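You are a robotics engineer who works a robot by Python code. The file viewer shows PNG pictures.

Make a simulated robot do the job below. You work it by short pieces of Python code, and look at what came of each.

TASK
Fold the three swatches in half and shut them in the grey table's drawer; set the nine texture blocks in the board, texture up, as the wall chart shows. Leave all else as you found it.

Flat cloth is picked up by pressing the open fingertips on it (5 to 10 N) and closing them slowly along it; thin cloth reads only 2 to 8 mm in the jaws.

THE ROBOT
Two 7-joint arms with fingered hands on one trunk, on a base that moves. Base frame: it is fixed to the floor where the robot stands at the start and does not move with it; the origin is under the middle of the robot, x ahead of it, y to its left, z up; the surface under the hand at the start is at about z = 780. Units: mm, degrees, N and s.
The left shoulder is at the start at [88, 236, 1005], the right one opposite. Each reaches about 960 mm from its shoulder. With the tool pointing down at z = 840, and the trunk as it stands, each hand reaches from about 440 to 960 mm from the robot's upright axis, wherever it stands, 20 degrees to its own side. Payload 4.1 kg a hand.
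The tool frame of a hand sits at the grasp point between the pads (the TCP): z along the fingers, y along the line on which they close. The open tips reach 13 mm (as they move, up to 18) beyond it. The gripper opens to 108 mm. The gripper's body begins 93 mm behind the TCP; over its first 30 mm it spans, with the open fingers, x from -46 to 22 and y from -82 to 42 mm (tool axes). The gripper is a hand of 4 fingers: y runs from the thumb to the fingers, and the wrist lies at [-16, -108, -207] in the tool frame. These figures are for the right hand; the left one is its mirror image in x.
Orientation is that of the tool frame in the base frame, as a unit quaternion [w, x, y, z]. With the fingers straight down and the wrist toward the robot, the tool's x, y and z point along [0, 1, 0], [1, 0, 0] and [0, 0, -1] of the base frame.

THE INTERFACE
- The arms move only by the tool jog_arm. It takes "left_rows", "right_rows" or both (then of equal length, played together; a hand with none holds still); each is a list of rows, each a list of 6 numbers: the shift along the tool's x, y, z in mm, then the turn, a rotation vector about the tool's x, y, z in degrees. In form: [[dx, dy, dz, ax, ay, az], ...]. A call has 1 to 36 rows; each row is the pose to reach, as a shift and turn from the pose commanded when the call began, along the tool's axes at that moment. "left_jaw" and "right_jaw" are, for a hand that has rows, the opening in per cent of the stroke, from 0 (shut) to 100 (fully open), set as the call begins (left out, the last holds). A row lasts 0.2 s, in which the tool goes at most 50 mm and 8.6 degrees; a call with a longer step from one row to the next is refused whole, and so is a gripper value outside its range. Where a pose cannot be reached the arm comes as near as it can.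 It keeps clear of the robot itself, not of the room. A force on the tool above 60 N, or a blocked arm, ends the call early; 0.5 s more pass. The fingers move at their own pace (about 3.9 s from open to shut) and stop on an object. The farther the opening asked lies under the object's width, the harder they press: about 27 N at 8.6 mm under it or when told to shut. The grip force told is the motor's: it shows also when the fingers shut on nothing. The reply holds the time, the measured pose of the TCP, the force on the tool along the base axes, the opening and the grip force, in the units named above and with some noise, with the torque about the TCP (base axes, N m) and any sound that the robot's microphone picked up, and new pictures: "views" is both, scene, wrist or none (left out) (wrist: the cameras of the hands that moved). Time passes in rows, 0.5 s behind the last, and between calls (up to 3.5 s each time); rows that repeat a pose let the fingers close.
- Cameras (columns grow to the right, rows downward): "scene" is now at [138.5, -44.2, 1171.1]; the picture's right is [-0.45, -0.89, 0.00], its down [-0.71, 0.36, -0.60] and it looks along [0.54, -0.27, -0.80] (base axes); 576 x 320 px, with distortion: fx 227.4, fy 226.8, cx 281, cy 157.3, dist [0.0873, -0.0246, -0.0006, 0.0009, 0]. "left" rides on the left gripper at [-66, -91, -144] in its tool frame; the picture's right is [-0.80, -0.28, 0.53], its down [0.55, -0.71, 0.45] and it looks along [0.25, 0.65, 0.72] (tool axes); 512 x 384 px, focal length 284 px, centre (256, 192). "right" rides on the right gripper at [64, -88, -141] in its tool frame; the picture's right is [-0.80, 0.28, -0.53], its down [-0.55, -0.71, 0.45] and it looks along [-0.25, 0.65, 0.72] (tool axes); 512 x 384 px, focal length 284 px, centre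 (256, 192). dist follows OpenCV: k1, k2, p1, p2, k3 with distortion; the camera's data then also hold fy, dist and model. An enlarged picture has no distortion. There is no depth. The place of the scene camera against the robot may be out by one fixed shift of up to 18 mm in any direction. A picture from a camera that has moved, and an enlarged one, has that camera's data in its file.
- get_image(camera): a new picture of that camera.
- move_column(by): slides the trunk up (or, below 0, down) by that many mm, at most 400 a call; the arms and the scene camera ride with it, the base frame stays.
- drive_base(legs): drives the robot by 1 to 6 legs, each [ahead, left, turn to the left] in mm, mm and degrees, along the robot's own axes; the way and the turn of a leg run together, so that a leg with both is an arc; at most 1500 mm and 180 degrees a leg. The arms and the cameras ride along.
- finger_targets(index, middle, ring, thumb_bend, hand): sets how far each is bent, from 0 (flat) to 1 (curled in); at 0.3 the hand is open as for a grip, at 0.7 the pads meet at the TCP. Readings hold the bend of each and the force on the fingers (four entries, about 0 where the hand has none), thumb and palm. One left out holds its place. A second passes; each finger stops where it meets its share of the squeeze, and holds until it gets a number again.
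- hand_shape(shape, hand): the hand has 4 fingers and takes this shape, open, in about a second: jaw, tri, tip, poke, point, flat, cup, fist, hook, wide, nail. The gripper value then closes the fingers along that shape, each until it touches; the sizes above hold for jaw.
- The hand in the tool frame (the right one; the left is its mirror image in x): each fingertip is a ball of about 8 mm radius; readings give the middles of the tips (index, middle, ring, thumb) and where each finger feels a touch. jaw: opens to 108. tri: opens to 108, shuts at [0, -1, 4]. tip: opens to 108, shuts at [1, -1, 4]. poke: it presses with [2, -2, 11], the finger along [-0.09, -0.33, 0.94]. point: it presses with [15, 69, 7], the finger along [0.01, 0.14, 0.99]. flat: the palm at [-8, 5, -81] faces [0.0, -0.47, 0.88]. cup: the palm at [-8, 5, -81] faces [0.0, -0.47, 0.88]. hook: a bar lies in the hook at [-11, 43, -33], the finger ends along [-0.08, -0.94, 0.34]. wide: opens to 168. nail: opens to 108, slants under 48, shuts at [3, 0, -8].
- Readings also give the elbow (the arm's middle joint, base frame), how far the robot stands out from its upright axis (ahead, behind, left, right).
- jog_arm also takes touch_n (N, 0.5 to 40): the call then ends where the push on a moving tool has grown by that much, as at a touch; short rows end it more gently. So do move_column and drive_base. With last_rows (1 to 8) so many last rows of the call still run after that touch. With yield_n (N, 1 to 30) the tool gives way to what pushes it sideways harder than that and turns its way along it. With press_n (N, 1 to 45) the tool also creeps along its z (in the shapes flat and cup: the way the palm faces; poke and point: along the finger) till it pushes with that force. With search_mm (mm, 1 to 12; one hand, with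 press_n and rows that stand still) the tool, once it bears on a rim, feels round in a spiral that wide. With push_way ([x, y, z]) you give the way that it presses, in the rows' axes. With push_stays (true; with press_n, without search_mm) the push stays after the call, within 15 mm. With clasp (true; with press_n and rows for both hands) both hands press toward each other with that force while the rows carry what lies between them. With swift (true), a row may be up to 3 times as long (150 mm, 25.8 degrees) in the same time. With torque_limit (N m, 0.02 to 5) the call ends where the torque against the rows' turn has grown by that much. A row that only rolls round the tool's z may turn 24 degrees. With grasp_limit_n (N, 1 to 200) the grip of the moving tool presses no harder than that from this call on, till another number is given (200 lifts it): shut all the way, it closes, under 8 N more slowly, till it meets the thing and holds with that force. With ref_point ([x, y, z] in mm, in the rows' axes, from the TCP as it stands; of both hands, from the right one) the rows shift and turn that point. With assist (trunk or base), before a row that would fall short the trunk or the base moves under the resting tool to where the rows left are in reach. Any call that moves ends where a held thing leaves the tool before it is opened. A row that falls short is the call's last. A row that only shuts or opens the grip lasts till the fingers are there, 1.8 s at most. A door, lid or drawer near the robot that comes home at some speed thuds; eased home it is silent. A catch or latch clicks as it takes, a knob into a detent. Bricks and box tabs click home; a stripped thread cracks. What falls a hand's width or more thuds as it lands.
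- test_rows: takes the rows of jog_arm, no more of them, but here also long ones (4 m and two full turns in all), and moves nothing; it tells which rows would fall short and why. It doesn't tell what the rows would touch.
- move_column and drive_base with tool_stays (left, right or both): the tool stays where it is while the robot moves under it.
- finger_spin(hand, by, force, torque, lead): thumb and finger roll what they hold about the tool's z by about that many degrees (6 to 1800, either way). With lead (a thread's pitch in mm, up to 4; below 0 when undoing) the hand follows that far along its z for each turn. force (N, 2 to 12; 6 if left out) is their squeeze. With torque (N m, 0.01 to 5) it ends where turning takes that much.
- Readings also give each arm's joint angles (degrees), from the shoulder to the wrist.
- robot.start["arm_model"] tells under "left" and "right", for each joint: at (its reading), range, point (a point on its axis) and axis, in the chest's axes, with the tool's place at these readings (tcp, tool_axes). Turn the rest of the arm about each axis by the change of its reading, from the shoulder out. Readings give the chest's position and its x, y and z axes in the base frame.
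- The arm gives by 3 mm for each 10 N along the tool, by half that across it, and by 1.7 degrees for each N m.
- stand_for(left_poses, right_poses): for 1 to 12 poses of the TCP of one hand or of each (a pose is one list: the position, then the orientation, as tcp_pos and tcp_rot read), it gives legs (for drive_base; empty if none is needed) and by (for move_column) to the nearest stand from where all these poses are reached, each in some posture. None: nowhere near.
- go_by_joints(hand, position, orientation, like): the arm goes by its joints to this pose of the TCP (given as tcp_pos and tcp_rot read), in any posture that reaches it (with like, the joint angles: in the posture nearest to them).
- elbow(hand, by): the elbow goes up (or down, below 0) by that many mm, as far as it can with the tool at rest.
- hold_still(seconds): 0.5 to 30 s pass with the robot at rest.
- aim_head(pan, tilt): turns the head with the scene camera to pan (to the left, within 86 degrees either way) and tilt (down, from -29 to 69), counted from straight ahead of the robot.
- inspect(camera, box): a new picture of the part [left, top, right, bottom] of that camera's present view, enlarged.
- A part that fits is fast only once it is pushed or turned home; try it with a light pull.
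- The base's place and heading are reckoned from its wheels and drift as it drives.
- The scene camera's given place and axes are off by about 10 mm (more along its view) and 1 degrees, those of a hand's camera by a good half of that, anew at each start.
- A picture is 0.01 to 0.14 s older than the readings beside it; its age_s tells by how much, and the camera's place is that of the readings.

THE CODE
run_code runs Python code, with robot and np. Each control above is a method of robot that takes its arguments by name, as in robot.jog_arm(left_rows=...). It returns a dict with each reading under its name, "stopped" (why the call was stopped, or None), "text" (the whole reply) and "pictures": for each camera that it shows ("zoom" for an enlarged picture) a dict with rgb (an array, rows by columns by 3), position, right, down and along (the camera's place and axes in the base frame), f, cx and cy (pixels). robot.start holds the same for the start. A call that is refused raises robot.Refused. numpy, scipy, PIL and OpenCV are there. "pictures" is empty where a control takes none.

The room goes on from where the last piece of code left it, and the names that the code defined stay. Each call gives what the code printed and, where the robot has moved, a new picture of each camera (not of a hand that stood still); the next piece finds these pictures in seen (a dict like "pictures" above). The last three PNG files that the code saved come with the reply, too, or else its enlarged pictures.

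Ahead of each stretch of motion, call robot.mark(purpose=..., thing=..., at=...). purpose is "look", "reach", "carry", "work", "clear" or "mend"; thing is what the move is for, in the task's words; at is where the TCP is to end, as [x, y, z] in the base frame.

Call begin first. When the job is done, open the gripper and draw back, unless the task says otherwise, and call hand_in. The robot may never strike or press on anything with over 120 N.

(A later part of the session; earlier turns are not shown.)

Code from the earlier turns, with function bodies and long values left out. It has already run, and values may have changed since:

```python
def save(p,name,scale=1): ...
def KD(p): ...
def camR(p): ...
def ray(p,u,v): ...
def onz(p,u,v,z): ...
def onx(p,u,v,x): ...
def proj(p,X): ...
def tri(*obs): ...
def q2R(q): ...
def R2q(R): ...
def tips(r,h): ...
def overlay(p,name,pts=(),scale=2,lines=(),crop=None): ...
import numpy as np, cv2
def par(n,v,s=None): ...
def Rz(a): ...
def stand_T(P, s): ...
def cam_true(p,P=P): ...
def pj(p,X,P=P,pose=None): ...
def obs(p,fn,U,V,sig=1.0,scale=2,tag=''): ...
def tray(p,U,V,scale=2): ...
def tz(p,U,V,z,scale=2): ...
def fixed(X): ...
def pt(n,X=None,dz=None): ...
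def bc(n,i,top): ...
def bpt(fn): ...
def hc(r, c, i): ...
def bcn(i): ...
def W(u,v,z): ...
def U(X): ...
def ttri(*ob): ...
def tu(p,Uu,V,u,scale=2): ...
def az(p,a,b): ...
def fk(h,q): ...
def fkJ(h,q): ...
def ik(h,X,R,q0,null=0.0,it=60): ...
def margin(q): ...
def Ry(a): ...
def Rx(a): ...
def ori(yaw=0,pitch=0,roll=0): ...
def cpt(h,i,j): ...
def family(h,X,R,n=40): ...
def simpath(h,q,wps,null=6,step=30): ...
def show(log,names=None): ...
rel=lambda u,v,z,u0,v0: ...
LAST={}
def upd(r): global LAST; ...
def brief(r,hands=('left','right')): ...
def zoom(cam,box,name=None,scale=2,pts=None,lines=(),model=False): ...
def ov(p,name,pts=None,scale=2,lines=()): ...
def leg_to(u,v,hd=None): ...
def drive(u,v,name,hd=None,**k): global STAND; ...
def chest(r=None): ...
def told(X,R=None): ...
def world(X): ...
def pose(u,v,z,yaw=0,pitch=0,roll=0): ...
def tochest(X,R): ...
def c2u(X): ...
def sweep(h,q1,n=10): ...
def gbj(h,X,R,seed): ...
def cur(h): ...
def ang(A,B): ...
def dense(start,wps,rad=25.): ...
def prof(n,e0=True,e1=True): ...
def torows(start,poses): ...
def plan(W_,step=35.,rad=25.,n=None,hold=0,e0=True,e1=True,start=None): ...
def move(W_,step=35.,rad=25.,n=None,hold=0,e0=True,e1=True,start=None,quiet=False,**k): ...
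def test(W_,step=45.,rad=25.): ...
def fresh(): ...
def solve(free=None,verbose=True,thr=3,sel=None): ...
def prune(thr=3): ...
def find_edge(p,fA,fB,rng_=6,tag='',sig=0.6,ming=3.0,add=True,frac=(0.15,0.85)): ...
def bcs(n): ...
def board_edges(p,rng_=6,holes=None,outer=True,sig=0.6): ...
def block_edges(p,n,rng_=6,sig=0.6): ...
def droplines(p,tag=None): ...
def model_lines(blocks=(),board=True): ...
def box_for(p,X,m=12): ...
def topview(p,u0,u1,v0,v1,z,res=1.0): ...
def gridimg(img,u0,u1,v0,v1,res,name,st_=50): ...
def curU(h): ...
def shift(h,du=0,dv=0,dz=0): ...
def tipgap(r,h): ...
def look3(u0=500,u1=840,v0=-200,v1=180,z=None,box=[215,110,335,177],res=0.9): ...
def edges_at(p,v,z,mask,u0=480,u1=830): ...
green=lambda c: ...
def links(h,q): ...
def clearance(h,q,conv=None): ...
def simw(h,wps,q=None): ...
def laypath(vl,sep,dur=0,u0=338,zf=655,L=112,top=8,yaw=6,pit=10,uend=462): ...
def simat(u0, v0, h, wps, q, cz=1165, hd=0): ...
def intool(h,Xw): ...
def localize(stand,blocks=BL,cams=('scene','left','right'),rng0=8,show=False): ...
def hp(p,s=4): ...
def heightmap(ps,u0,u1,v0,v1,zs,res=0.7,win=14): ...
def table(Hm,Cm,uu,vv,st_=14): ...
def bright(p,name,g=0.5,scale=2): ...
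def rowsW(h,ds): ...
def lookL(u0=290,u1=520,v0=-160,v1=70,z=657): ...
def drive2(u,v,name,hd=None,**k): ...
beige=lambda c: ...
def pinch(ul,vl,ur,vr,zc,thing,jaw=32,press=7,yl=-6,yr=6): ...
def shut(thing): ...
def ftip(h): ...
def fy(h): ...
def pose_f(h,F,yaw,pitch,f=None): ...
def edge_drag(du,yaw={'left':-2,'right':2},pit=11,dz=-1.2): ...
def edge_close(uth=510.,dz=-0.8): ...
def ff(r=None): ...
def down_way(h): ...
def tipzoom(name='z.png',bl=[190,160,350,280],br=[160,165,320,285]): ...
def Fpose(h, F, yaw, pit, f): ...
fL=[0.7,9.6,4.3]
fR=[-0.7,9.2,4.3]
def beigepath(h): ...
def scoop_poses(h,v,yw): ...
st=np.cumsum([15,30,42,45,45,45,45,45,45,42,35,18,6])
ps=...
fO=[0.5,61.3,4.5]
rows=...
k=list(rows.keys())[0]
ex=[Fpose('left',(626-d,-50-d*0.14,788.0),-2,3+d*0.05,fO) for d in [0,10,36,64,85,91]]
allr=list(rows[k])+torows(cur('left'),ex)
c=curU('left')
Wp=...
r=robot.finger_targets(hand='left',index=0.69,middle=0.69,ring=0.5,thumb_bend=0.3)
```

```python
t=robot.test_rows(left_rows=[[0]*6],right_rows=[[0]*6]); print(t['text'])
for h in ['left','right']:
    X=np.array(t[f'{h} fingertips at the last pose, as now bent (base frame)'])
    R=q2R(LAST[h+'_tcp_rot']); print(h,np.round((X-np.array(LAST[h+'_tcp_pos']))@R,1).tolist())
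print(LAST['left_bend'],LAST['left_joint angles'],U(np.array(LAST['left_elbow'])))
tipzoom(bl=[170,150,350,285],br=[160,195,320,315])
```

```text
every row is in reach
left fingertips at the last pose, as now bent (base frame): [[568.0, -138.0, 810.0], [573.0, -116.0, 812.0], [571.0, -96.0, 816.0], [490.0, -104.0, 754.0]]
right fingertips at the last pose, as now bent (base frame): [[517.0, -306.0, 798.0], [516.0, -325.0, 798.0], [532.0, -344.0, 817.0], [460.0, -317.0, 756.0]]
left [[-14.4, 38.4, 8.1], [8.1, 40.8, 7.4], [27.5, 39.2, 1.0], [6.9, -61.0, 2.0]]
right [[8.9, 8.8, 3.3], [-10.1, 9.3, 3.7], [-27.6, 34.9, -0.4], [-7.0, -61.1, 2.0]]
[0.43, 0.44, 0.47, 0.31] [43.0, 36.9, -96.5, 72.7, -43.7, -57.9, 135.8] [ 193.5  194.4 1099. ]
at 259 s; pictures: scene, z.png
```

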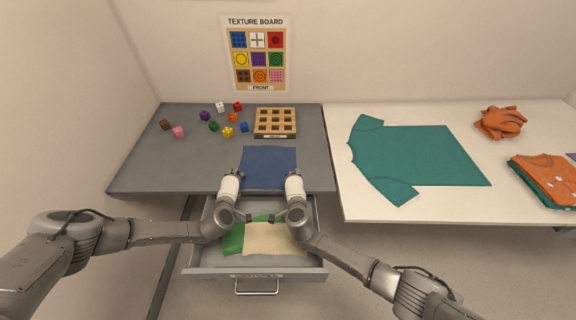

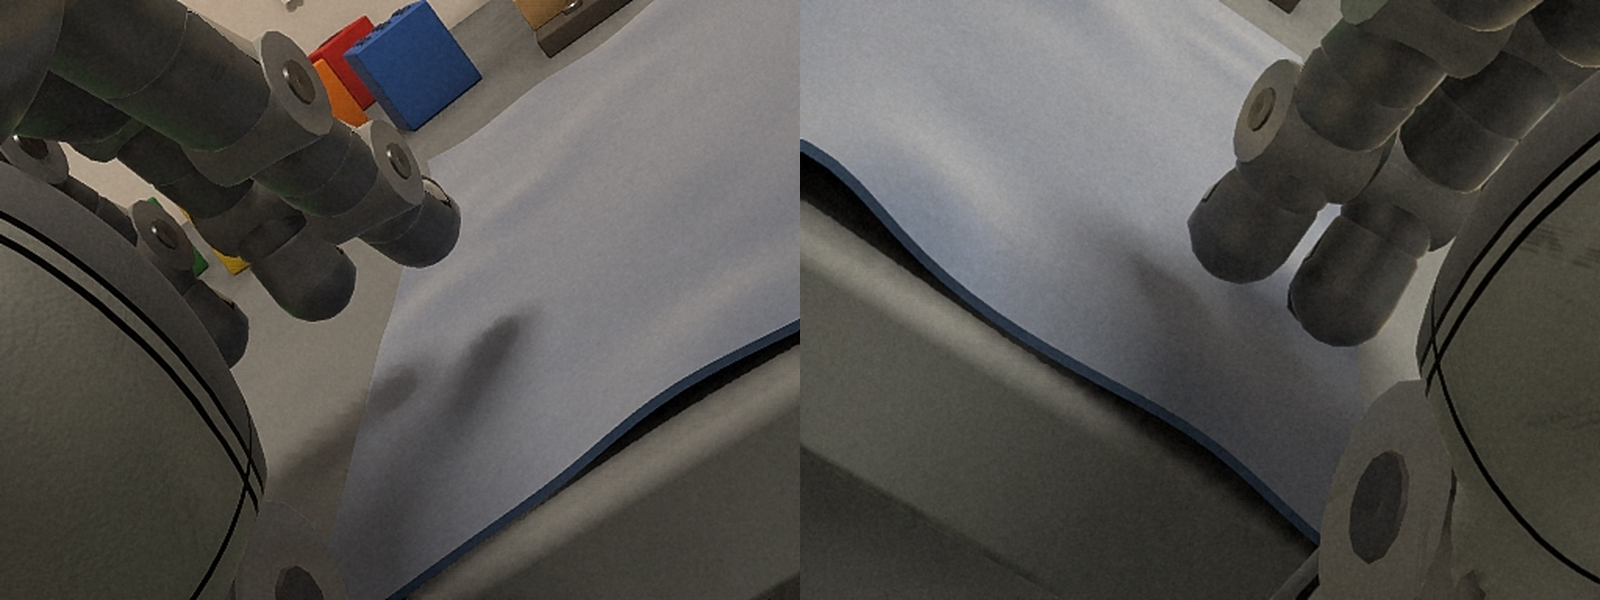

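```python
r=move({'left':[Fpose('left',(557,-48,791.5),-2,38,fL)],'right':[Fpose('right',(552,-247,791.5),2,38,fR)]},n=4,quiet=True)
print(r['stopped'],r['t'],ftip('left'),ftip('right'),r['left_bend']); ff(r)
```

```text
None 260.7 [561.8 -48.5 793.6] [ 550.9 -247.4  792.2] [0.65, 0.63, 0.5, 0.31]
left ff [0.0, 0.0, 0.0, 0.0, 0.0, 0.0] open 60.0 grip 0.1 F [-0.3, 2.1, -1.2] tcp [546.9 -48.3 789.7]
   tips [[-9.1, 12.1, 6.7], [9.7, 16.2, 5.6], [28.0, 35.2, 0.5], [6.8, -60.7, 1.7]]
right ff [0.0, 0.1, 0.0, 0.0, 0.0, 0.0] open 56.9 grip 0.1 F [-0.4, 1.3, 2.7] tcp [ 541.8 -246.9  789.8]
   tips [[8.4, 8.8, 3.3], [-10.2, 8.5, 4.1], [-27.2, 34.8, 0.2], [-6.9, -61.4, 1.4]]
at 261 s; pictures: scene, right, left
```

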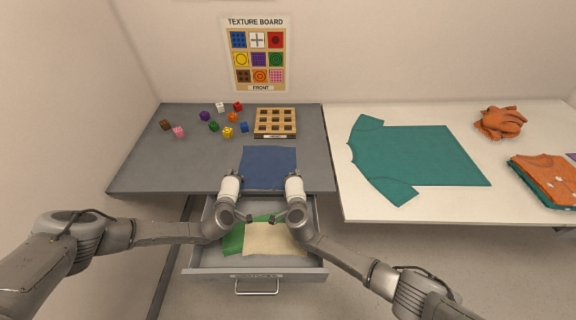

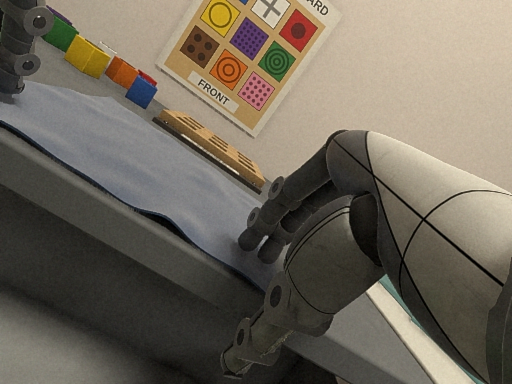

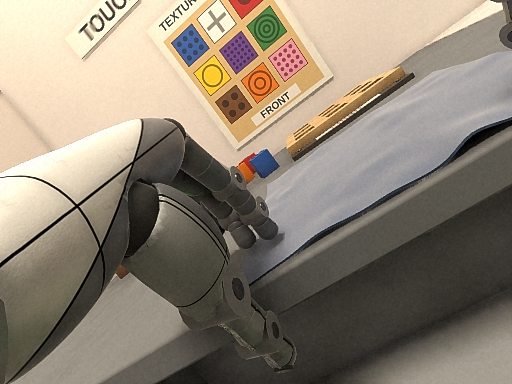

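```python
robot.mark(purpose='work',thing='blue swatch',at=list(map(float,W(512,-48,786))))
pl=[pose(u,-48,z,-2,38) for u,z in [(547,788.5),(547,786),(547,784.8),(532,784.8),(511,784.8)]]
pr=[pose(u,-247,z,2,38) for u,z in [(542,788.5),(542,786),(542,784.8),(529,784.8),(510.5,784.8)]]
r=robot.jog_arm(left_rows=torows(cur('left'),pl),right_rows=torows(cur('right'),pr)); upd(r)
print(r['stopped'],r['t'],ftip('left'),ftip('right')); ff(r)
look3(470,840,-330,40,782,[185,115,335,205],0.7)
tipzoom(bl=[190,195,350,315],br=[160,195,320,315])
```

```text
None 262.1 [522.4 -47.6 789.1] [ 520.8 -247.3  788.5]
left ff [0.1, 0.1, 0.0, 0.0, 0.0, 0.0] open 58.3 grip 0.0 F [1.4, 1.4, 2.5] tcp [510.5 -48.1 786.3]
   tips [[-8.6, 10.9, 5.4], [10.4, 11.3, 4.8], [28.0, 35.2, 0.5], [6.8, -60.7, 1.7]]
right ff [0.0, 0.0, 0.0, 0.0, 0.0, 0.1] open 57.6 grip 0.0 F [0.2, 0.4, 1.3] tcp [ 510.6 -247.1  785.4]
   tips [[8.4, 8.8, 3.3], [-9.6, 11.0, 4.4], [-27.2, 34.8, 0.2], [-6.9, -61.4, 1.4]]
at 262 s; pictures: scene, right, left, t.png, top2.png, z.png
```

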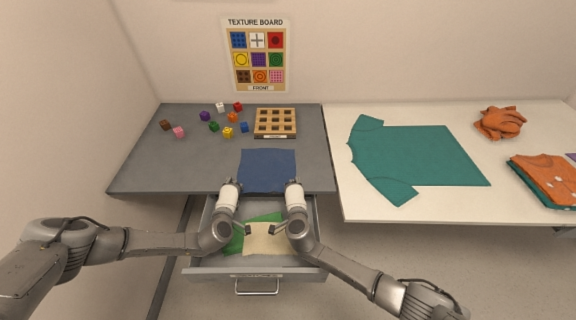

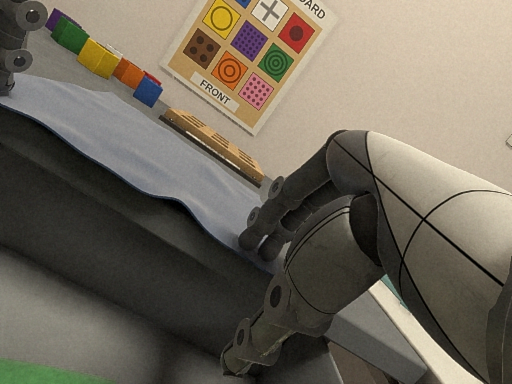

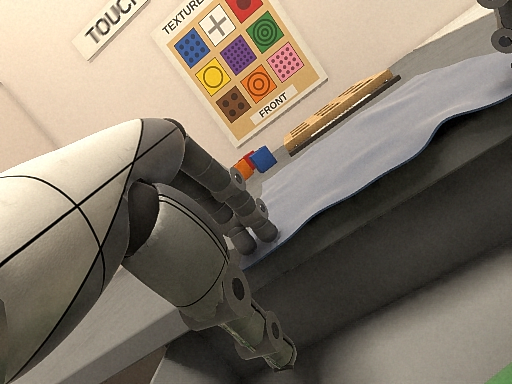

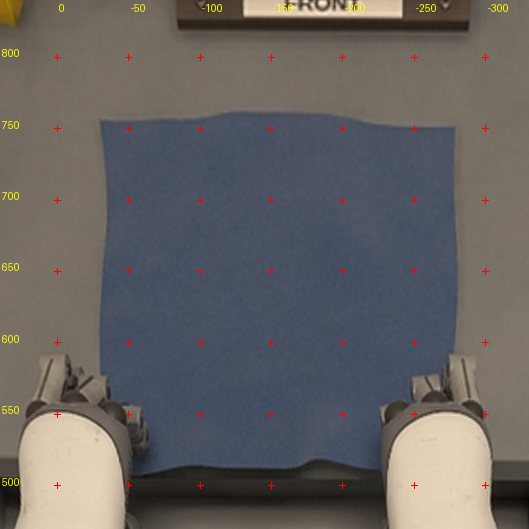

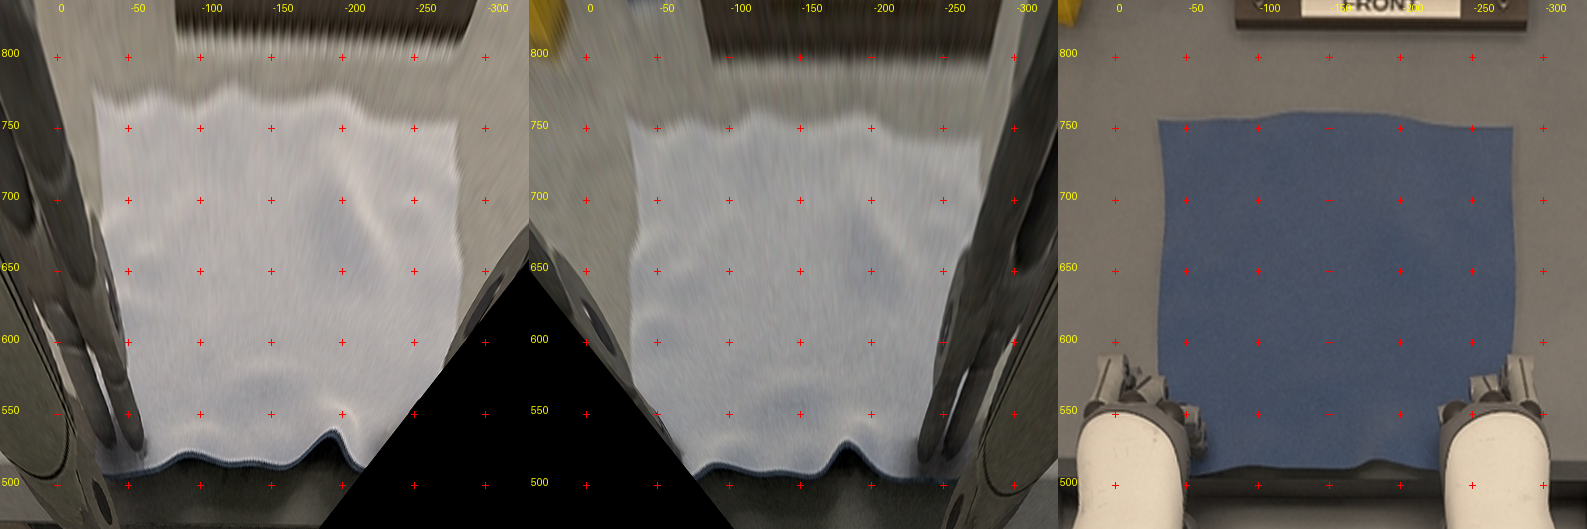

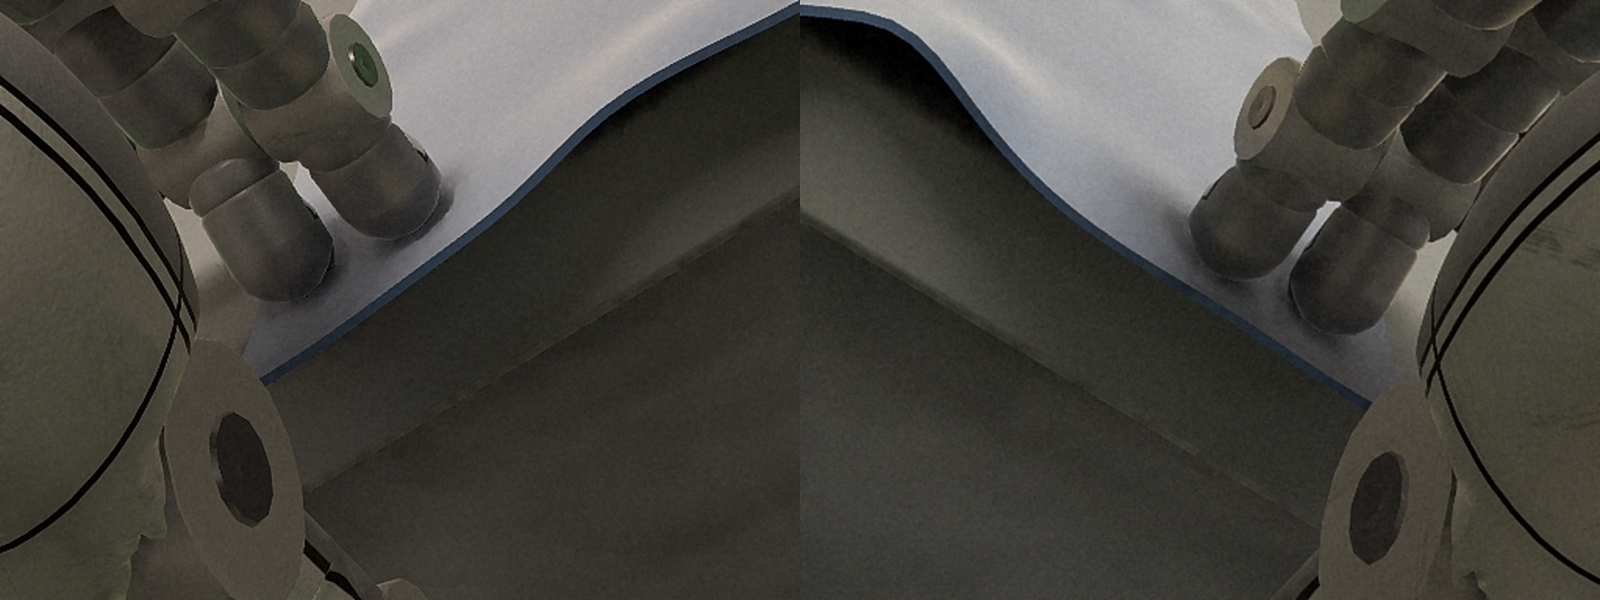

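```python
robot.mark(purpose='work',thing='blue swatch',at=list(map(float,W(511,-48,786))))
r=robot.finger_targets(hand='left',thumb_bend=0.75); upd(r); print(r['stopped'],r['t'])
r=robot.finger_targets(hand='right',thumb_bend=0.75); upd(r); print(r['stopped'],r['t'])
ff(r); print(r['left_bend'],r['right_bend'],tipgap(r,'left'),tipgap(r,'right'),r.get('left_touch'),r.get('right_touch'))
tipzoom(bl=[190,195,350,315],br=[160,195,320,315])
```

```text
None 263.5
None 264.9
left ff [0.1, 0.0, 0.0, 0.0, 0.0, 0.0] open 2.9 grip 0.1 F [0.19, 1.37, 4.73] tcp [510.6 -48.3 786.7]
   tips [[-9.5, 13.1, 6.0], [10.4, 11.3, 4.8], [28.0, 35.2, 0.5], [-1.9, -2.9, 0.0]]
right ff [0.0, 0.1, 0.0, 0.1, 0.0, 0.0] open 5.0 grip 0.0 F [-0.53, -0.05, 2.19] tcp [ 511.1 -246.9  785.4]
   tips [[8.8, 10.3, 4.3], [-9.6, 11.0, 4.4], [-27.2, 34.8, 0.2], [1.2, -9.2, 3.7]]
[0.65, 0.67, 0.5, 0.73] [0.68, 0.67, 0.5, 0.71] [18.7 19.4] [20.9 22.9] None None
at 265 s; pictures: scene, right, left, z.png
```

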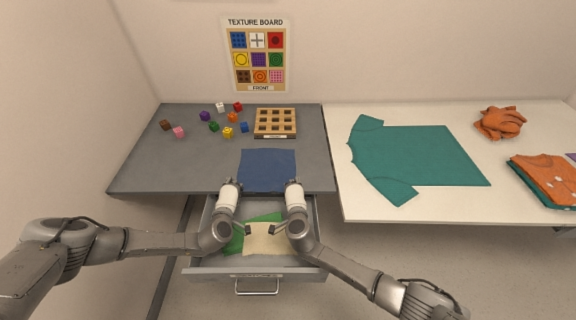

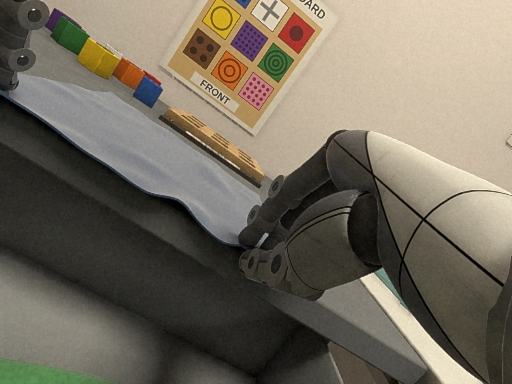

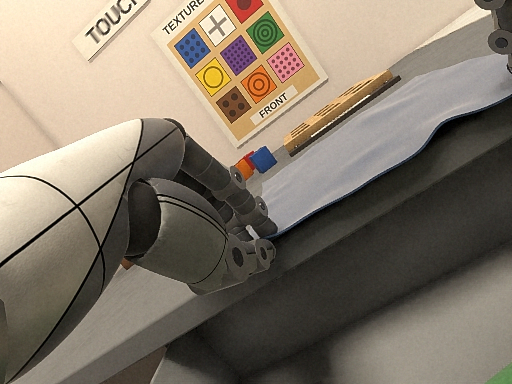

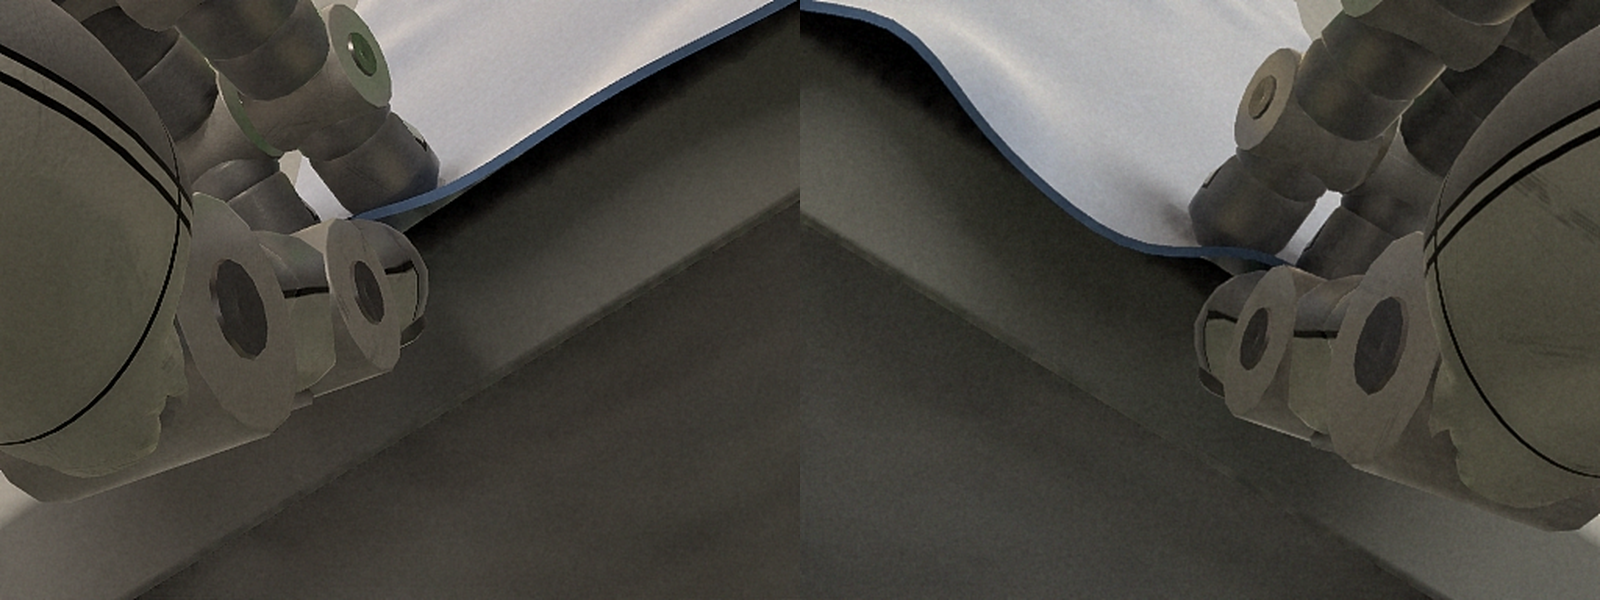

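```python
robot.mark(purpose='carry',thing='blue swatch',at=list(map(float,W(512,-48,810))))
ds=[(0,0,0.2),(0,0,0.6),(-0.3,0,1.2),(-0.5,0,2),(-0.5,0,3),(-0.5,0,5),(0,0,10),(1,0,17),(2,0,23)]
dl=[(a,-1.0*(i>5),c) for i,(a,b,c) in enumerate(ds)]; dr=[(a,1.0*(i>5),c) for i,(a,b,c) in enumerate(ds)]
r=robot.jog_arm(left_rows=rowsW('left',dl),right_rows=rowsW('right',dr),left_jaw=0,right_jaw=0,grasp_limit_n=12); upd(r)
print(r['stopped']); ff(r); print(r['left_bend'],r['right_bend'],tipgap(r,'left'),tipgap(r,'right'),r.get('left_touch'),r.get('right_touch'))
tipzoom(bl=[190,195,350,315],br=[160,195,320,315])
```

```text
None
left ff [0.1, 0.0, 0.0, 0.0, 0.0, 0.0] open 0.0 grip 12.1 F [-0.6, 2.7, -0.9] tcp [512.8 -49.1 807.6]
   tips [[-8.8, 8.7, 5.3], [10.0, 6.1, 3.9], [28.2, 0.6, 0.4], [-1.5, -2.8, 2.2]]
right ff [0.0, 0.0, 0.0, 0.0, 0.1, 0.0] open 1.7 grip 12.4 F [-0.3, 0.1, -0.6] tcp [ 512.6 -246.1  807.7]
   tips [[8.2, 8.7, 4.7], [-9.8, 8.6, 4.3], [-27.3, 3.6, -0.4], [2.5, -5.1, 2.0]]
[0.69, 0.7, 0.71, 0.71] [0.69, 0.69, 0.71, 0.71] [14.  14.6] [15.2 18.6] None None
at 268 s; pictures: scene, right, left, z.png
```

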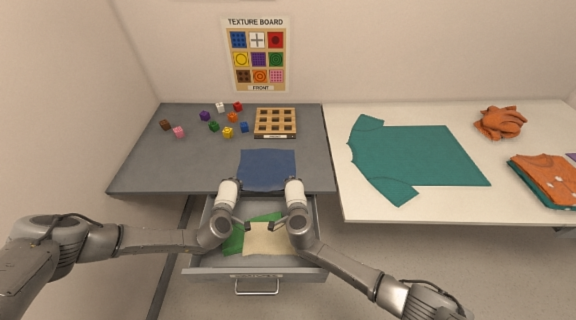

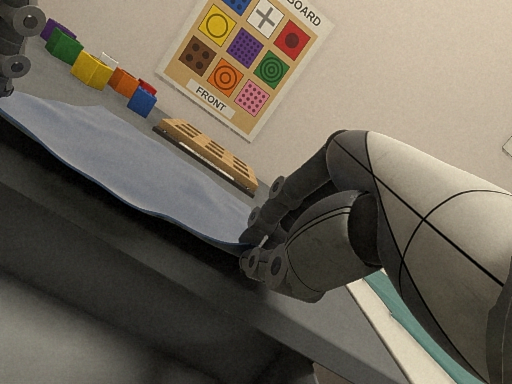

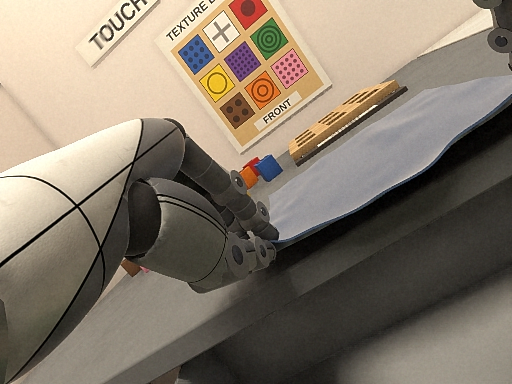

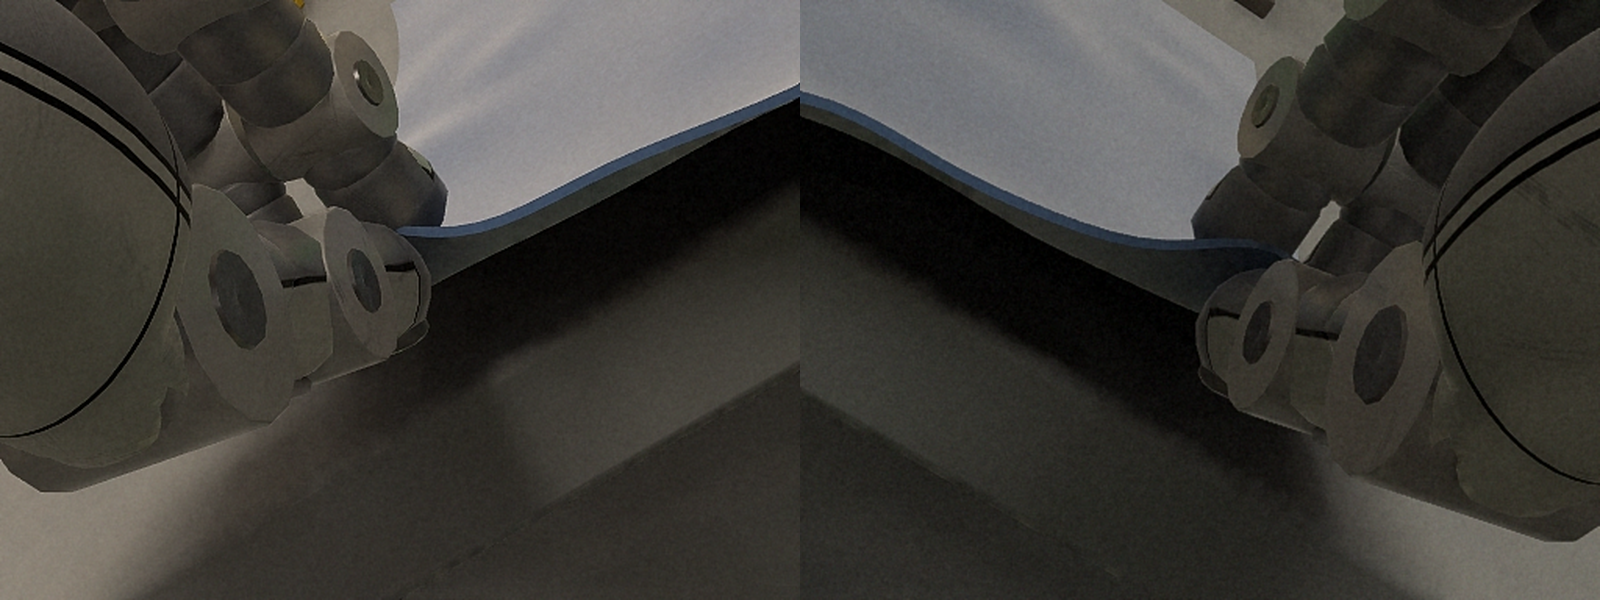

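```python
def bluepath(h):
    v0_,v1_,yw={'left':(-49,-42,-2),'right':(-246,-237,2)}[h]
    f=lambda s:v0_+(v1_-v0_)*s
    return [pose(518,f(0.1),900,yw,32),pose(520,f(0.3),1032,yw,20),pose(435,f(0.8),1008,yw,10),pose(335,f(1),938,yw,3),pose(355,f(1),902,yw,3),pose(470,f(1),795,yw,3),pose(355,f(1),690,yw,3)]
for h in ['left','right']: simw(h,bluepath(h))
Wp={h:bluepath(h)[:6] for h in ['left','right']}
t=test(Wp)
rows=plan(Wp,step=24,rad=25); print(len(rows['left_rows']))
```

```text
left [ 47  48 -92 100 -28 -64 117] m44 e0 elb [ 197.  256. 1156.] [(147, 'elbow', 'wall'), (157, 'upper', 'wall'), (164, 'fore', 'wall')]
   left [ 60  58 -86 119   5 -68 100] m25 e0 elb [ 222.  282. 1256.] [(121, 'elbow', 'wall'), (131, 'upper', 'wall'), (138, 'fore', 'wall')]
   left [ 58  61 -88 131  12 -75  99] m13 e0 elb [ 204.  299. 1256.] [(104, 'elbow', 'wall'), (114, 'upper', 'wall'), (121, 'fore', 'wall')]
   left [ 48  59 -92 137   4 -80 102] m7 e0 elb [ 172.  307. 1204.] [(96, 'elbow', 'wall'), (106, 'upper', 'wall'), (113, 'fore', 'wall')]
   left [ 46  57 -92 130   3 -76 101] m11 e0 elb [ 171.  299. 1187.] [(104, 'elbow', 'wall'), (114, 'upper', 'wall'), (121, 'fore', 'wall')]
   left [ 45  45 -89  97   5 -55  97] m19 e0 elb [ 196.  243. 1138.] [(159, 'fore', 'dfront'), (159, 'wrist', 'dfront'), (160, 'elbow', 'wall')]
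   left [ 29  41 -90  93 -15 -55 105] m47 e0 elb [ 115.  241. 1062.] [(51, 'cam', 'dfront'), (55, 'flange', 'dfront'), (58, 'fore', 'dfront')]
   right [ 22  15 -53  90 -38 -57  75] m38 e0 elb [ 100. -520.  986.] [(161, 'fore', 'dfront'), (161, 'wrist', 'dfront'), (178, 'fore', 'dR')]
   right [ 34  14 -45 108 -11 -84  55] m31 e0 elb [ 173. -503. 1027.] [(245, 'elbow', 'dfront'), (255, 'upper', 'dfront'), (259, 'fore', 'dfront')]
   right [ 28  12 -47 117  -9 -98  53] m17 e0 elb [ 141. -494. 1004.] [(229, 'elbow', 'dfront'), (239, 'upper', 'dfront'), (245, 'fore', 'dfront')]
   right [  16   12  -55  123  -14 -100   55] m15 e0 elb [  62. -502.  968.] [(240, 'elbow', 'dfront'), (245, 'fore', 'dfront'), (250, 'upper', 'dfront')]
   right [ 16  13 -55 117 -14 -93  57] m19 e0 elb [  59. -509.  968.] [(234, 'fore', 'dfront'), (245, 'elbow', 'dfront'), (253, 'fore', 'dR')]
   right [ 24  11 -52  86  -9 -68  61] m27 e0 elb [ 110. -492.  986.] [(163, 'fore', 'dfront'), (165, 'wrist', 'dfront'), (176, 'flange', 'table')]
   right [ 10  12 -59  82 -24 -59  71] m35 e0 elb [  16. -502.  955.] [(51, 'cam', 'dfront'), (55, 'flange', 'dfront'), (58, 'fore', 'dfront')]
every row is in reach
left fingertips at the last pose, as now bent (base frame): [[467.0, -113.0, 790.0], [468.0, -94.0, 791.0], [465.0, -76.0, 794.0], [457.0, -105.0, 793.0]]
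right fingertips at the last pose, as now bent (base frame): [[447.0, -289.0, 791.0], [444.0, -307.0, 790.0], [439.0, -324.0, 795.0], [432.0, -294.0, 793.0]]
29
at 268 s; pictures: scene
```

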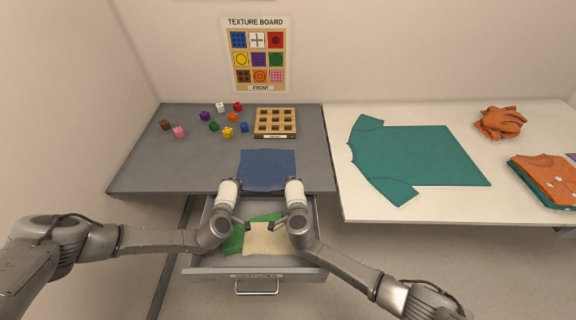

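```python
def bluepath(h):
    v0_,v1_,yw={'left':(-49,-67,-2),'right':(-246,-262,2)}[h]
    f=lambda s:v0_+(v1_-v0_)*s
    return [pose(518,f(0.1),900,yw,32),pose(520,f(0.3),1032,yw,20),pose(437,f(0.8),1006,yw,10),pose(340,f(1),934,yw,3),pose(358,f(1),900,yw,3),pose(470,f(1),795,yw,3)]
Wp={h:bluepath(h) for h in ['left','right']}
robot.mark(purpose='carry',thing='blue swatch',at=list(map(float,W(470,-67,795))))
r=move(Wp,step=22,rad=25,quiet=True)
print(r['stopped'],r['t']); ff(r)
tipzoom(bl=[190,195,350,315],br=[160,195,320,315])
p=zoom('scene',[205,190,335,288],'zs',scale=2)
gridimg(topview(p,240,540,-370,40,665,0.5),240,540,-370,40,0.5,'top2.png')
```

```text
None 274.5
left ff [0.1, 0.1, 0.0, 0.1, 0.0, 0.0] open 0.0 grip 12.2 F [-0.2, 1.3, 1.2] tcp [469.9 -67.3 795. ]
   tips [[-9.4, 6.8, 4.6], [10.0, 6.1, 3.9], [28.2, 0.6, 0.4], [-1.5, -2.8, 2.2]]
right ff [0.0, 0.0, 0.0, 0.1, 0.1, 0.0] open 1.7 grip 12.2 F [-0.5, -1.8, 0.6] tcp [ 470.5 -262.2  794.7]
   tips [[8.2, 8.7, 4.7], [-10.7, 7.9, 3.5], [-27.3, 3.6, -0.4], [2.5, -5.1, 2.0]]
at 275 s; pictures: scene, right, left, z.png, zs.png, top2.png
```

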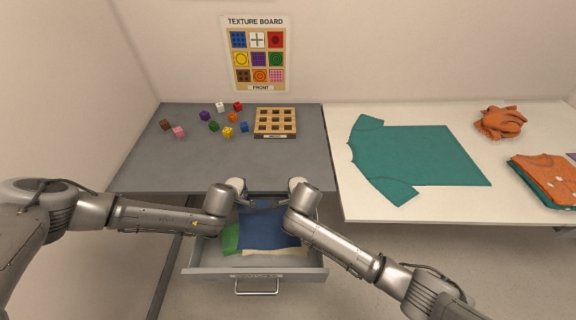

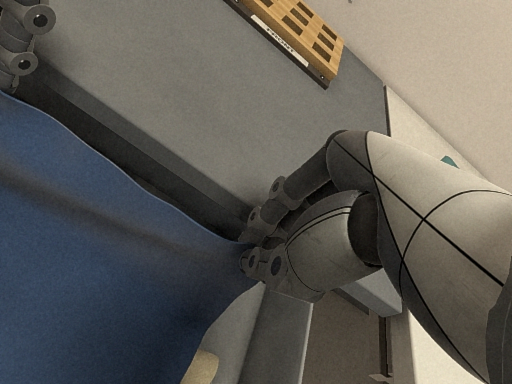

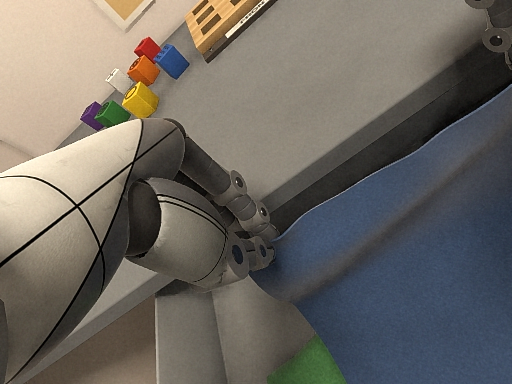

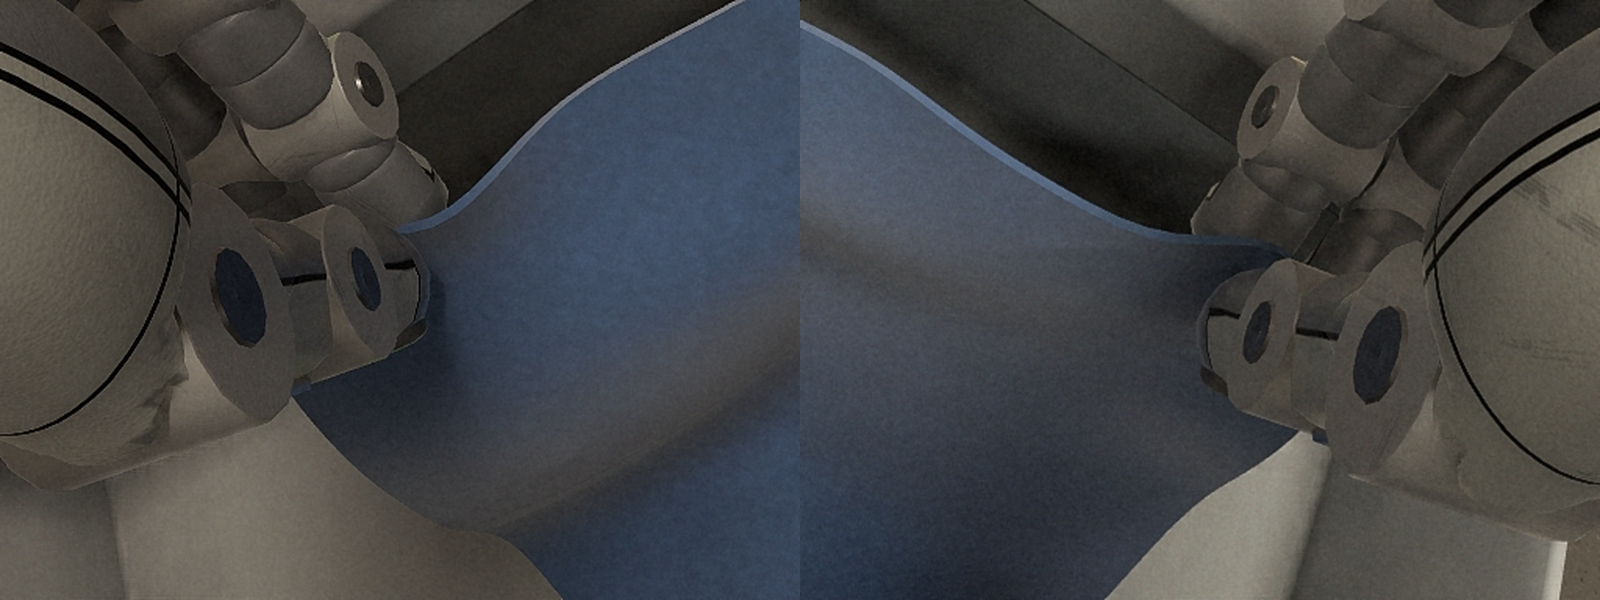

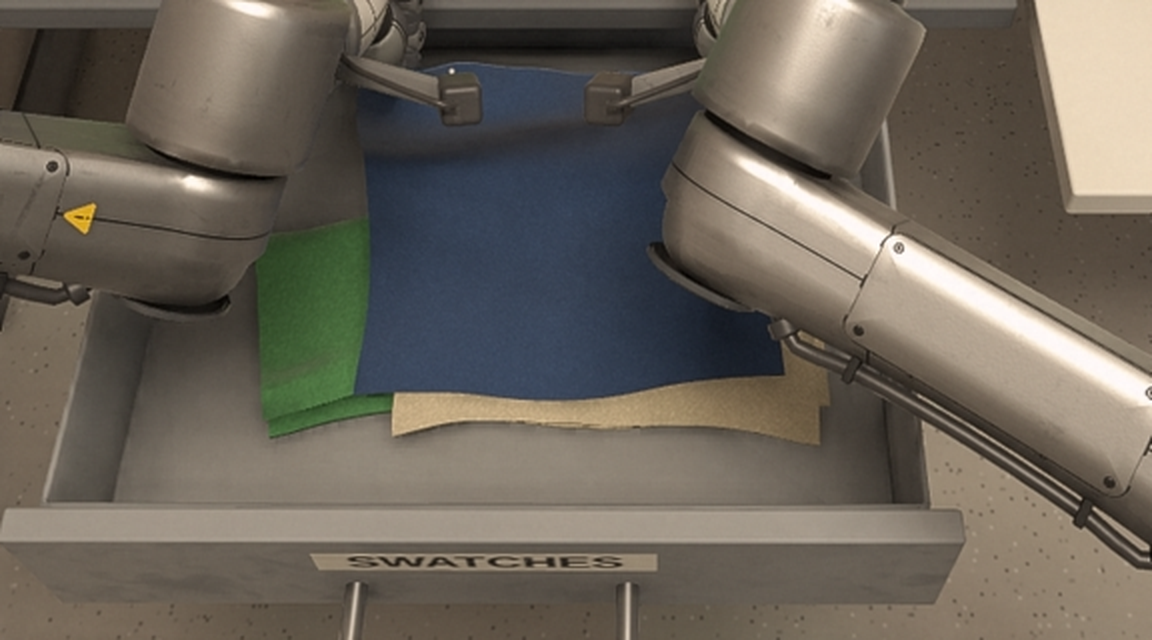

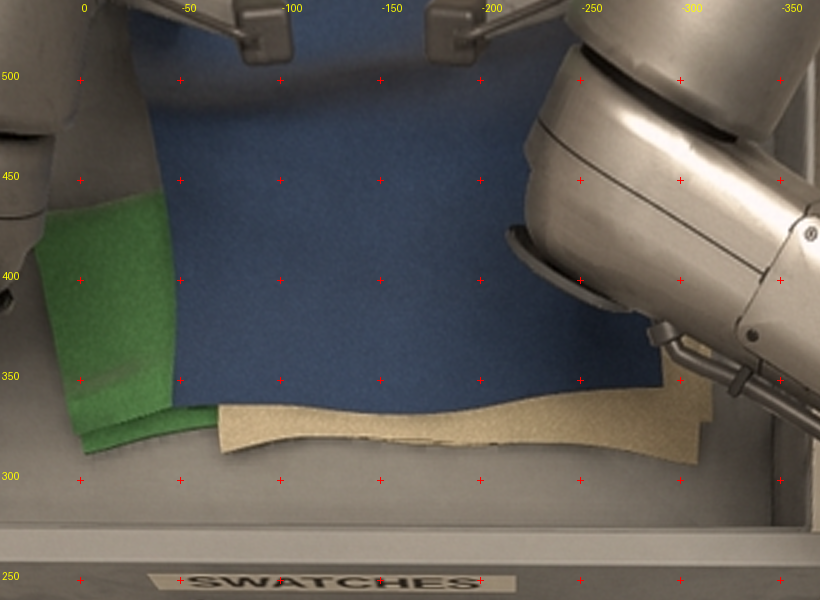

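```python
robot.mark(purpose='work',thing='blue swatch',at=list(map(float,W(355,-69,694))))
Wp={'left':[pose(410,-68,752,-2,3),pose(355,-69.5,711,-2,3),pose(355,-69.5,694,-2,3)],
    'right':[pose(413,-264,747,2,3),pose(362,-266.5,703,2,3),pose(362,-266.5,686,2,3)]}
r=move(Wp,step=17,rad=14,quiet=True)
print(r['stopped'],r['t']); ff(r)
tipzoom(bl=[170,130,450,340],br=[62,130,342,340])
p=zoom('scene',[205,190,335,288],'zs',scale=2)
gridimg(topview(p,240,540,-370,40,665,0.5),240,540,-370,40,0.5,'top2.png')
```

```text
None 277.5
left ff [0.0, 0.1, 0.0, 0.1, 0.1, 0.0] open 0.0 grip 12.1 F [-0.5, 1.4, -0.9] tcp [355.1 -69.2 693.2]
   tips [[-8.2, 7.6, 4.9], [10.0, 6.1, 3.9], [28.2, 0.6, 0.4], [-1.5, -2.8, 2.2]]
right ff [0.0, 0.0, 0.0, 0.0, 0.0, 0.0] open 1.7 grip 11.6 F [-1.0, -1.2, 1.2] tcp [ 362.  -265.6  685.6]
   tips [[8.2, 8.7, 4.7], [-10.7, 7.9, 3.5], [-27.3, 3.6, -0.4], [2.5, -5.1, 2.0]]
at 278 s; pictures: scene, right, left, z.png, zs.png, top2.png
```

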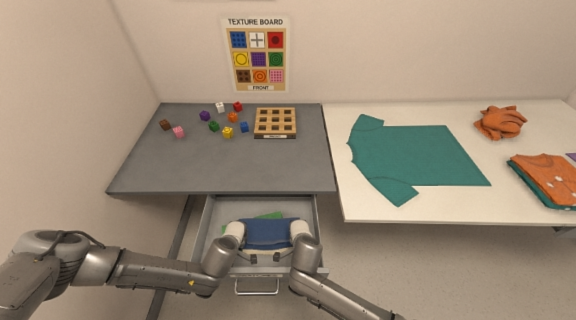

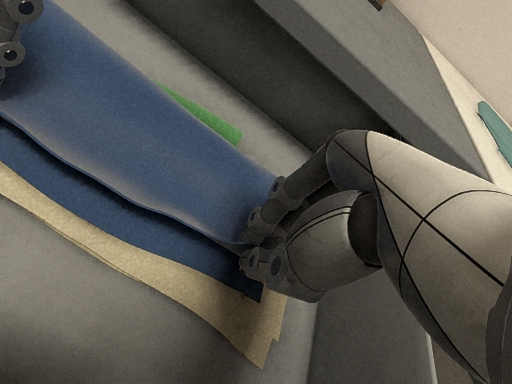

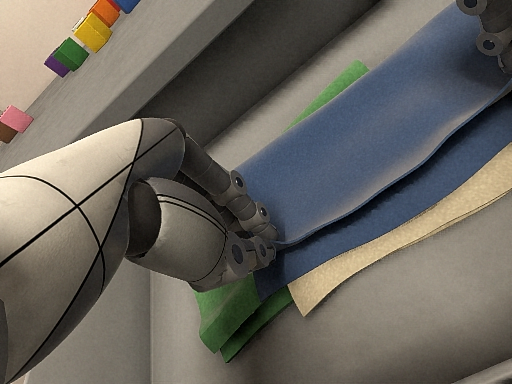

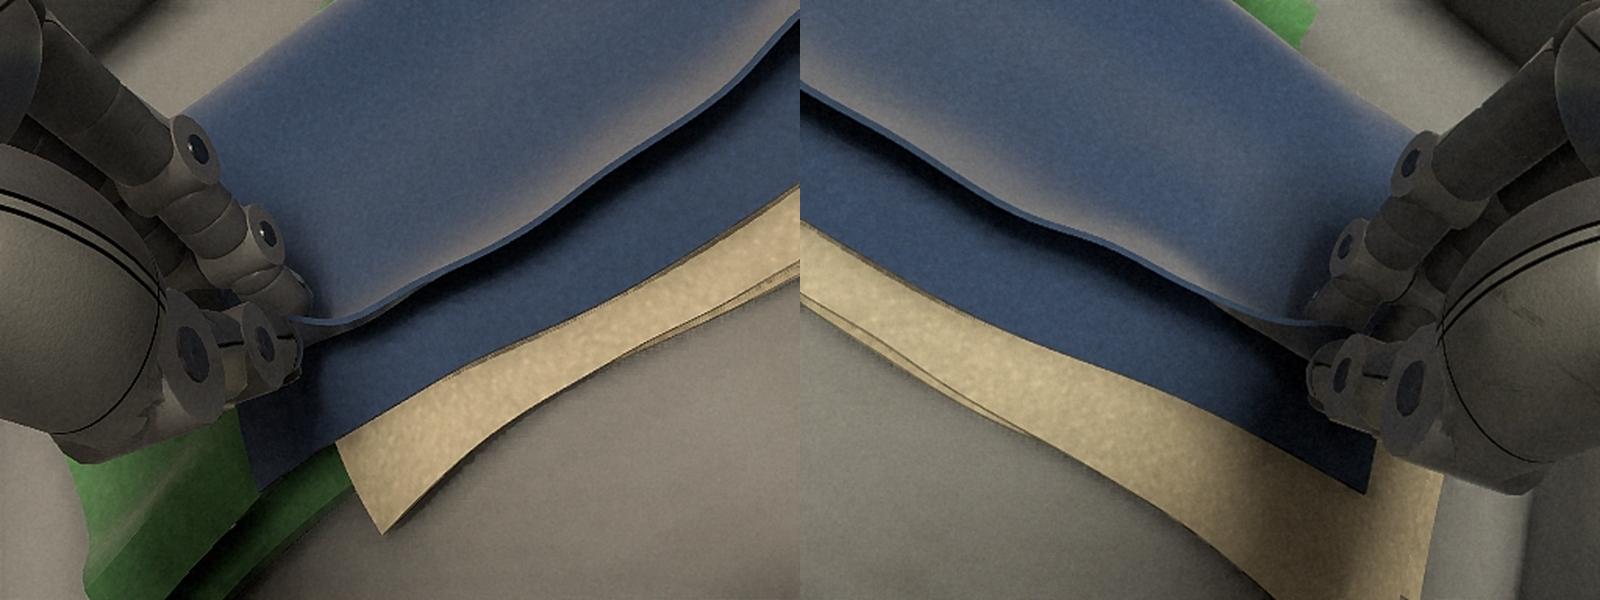

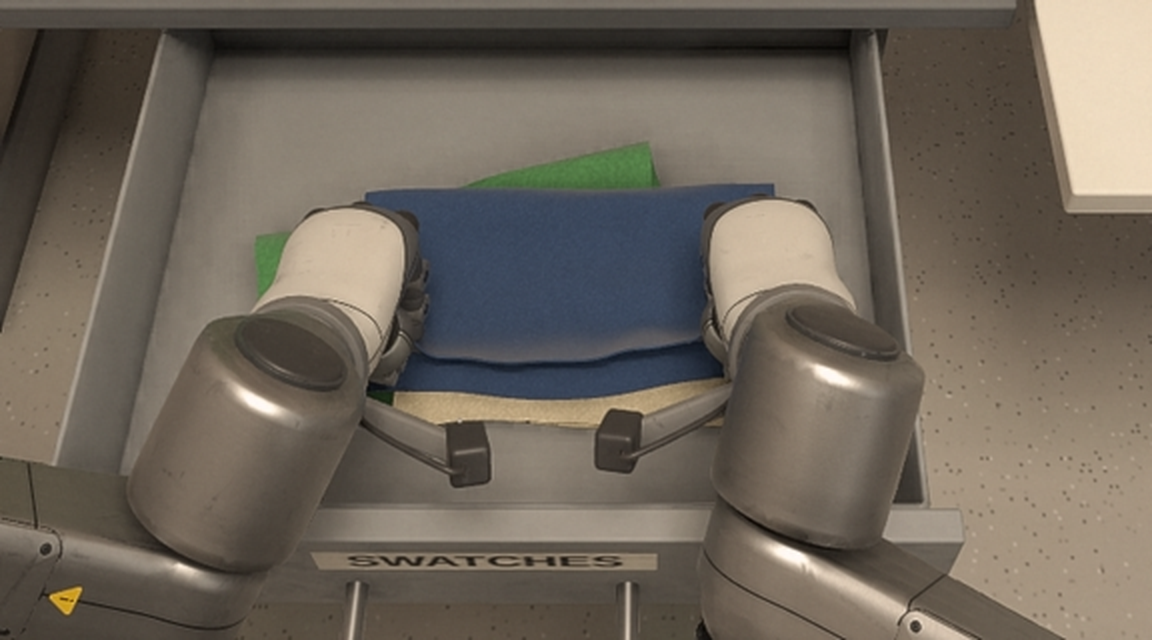

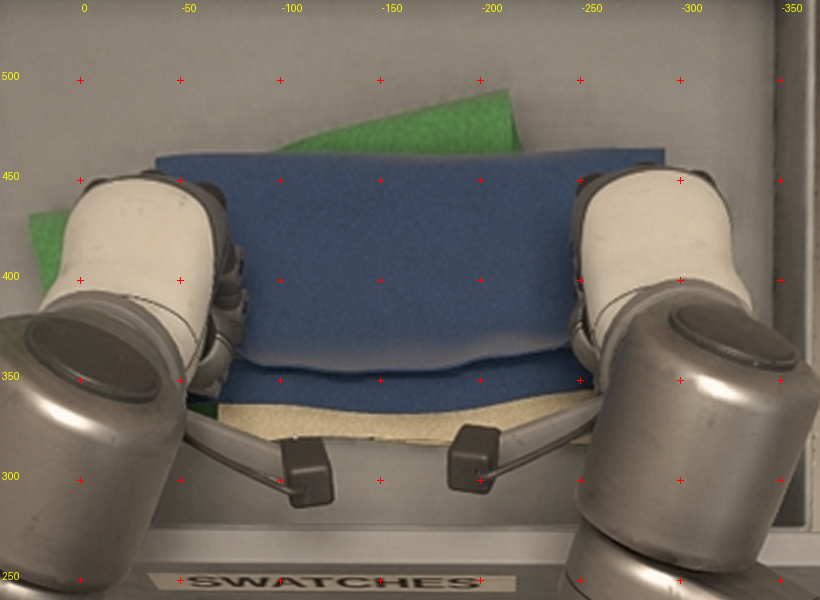

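```python
robot.mark(purpose='clear',thing='blue swatch',at=list(map(float,W(345,-69,815))))
ds=[(-4,0,0),(-7,0,0),(-9,0,1),(-11,0,2),(-12,0,3),(-12,0,6),(-11,0,16),(-10,0,36),(-9,0,64),(-10,0,94),(-14,0,118),(-18,0,128)]
dl=[(a+0.35*max(0,c-16),b+0.4*max(0,c-36),c) for a,b,c in ds]
r=robot.jog_arm(left_rows=rowsW('left',dl),right_rows=rowsW('right',ds),left_jaw=45,right_jaw=35); upd(r)
print(r['stopped'],r['t']); ff(r)
look3(270,540,-350,60,668,[205,190,335,288],0.7)
```

```text
None 280.4
left ff [0.0, 0.0, 0.0, 0.0, 0.0, 0.1] open 47.8 grip 0.0 F [-1.0, 0.9, -1.7] tcp [377.2 -32.6 821.5]
   tips [[-8.9, 31.2, 4.2], [9.5, 31.7, 4.0], [27.7, 32.0, 0.3], [3.1, -32.0, 2.5]]
right ff [0.0, 0.1, 0.0, 0.0, 0.1, 0.1] open 38.4 grip 0.0 F [0.4, -1.2, -1.0] tcp [ 343.2 -265.4  814.1]
   tips [[7.9, 26.7, 4.0], [-8.8, 27.2, 3.8], [-26.5, 26.3, -0.3], [-2.3, -28.1, 2.5]]
at 280 s; pictures: scene, right, left, t.png, top2.png
```

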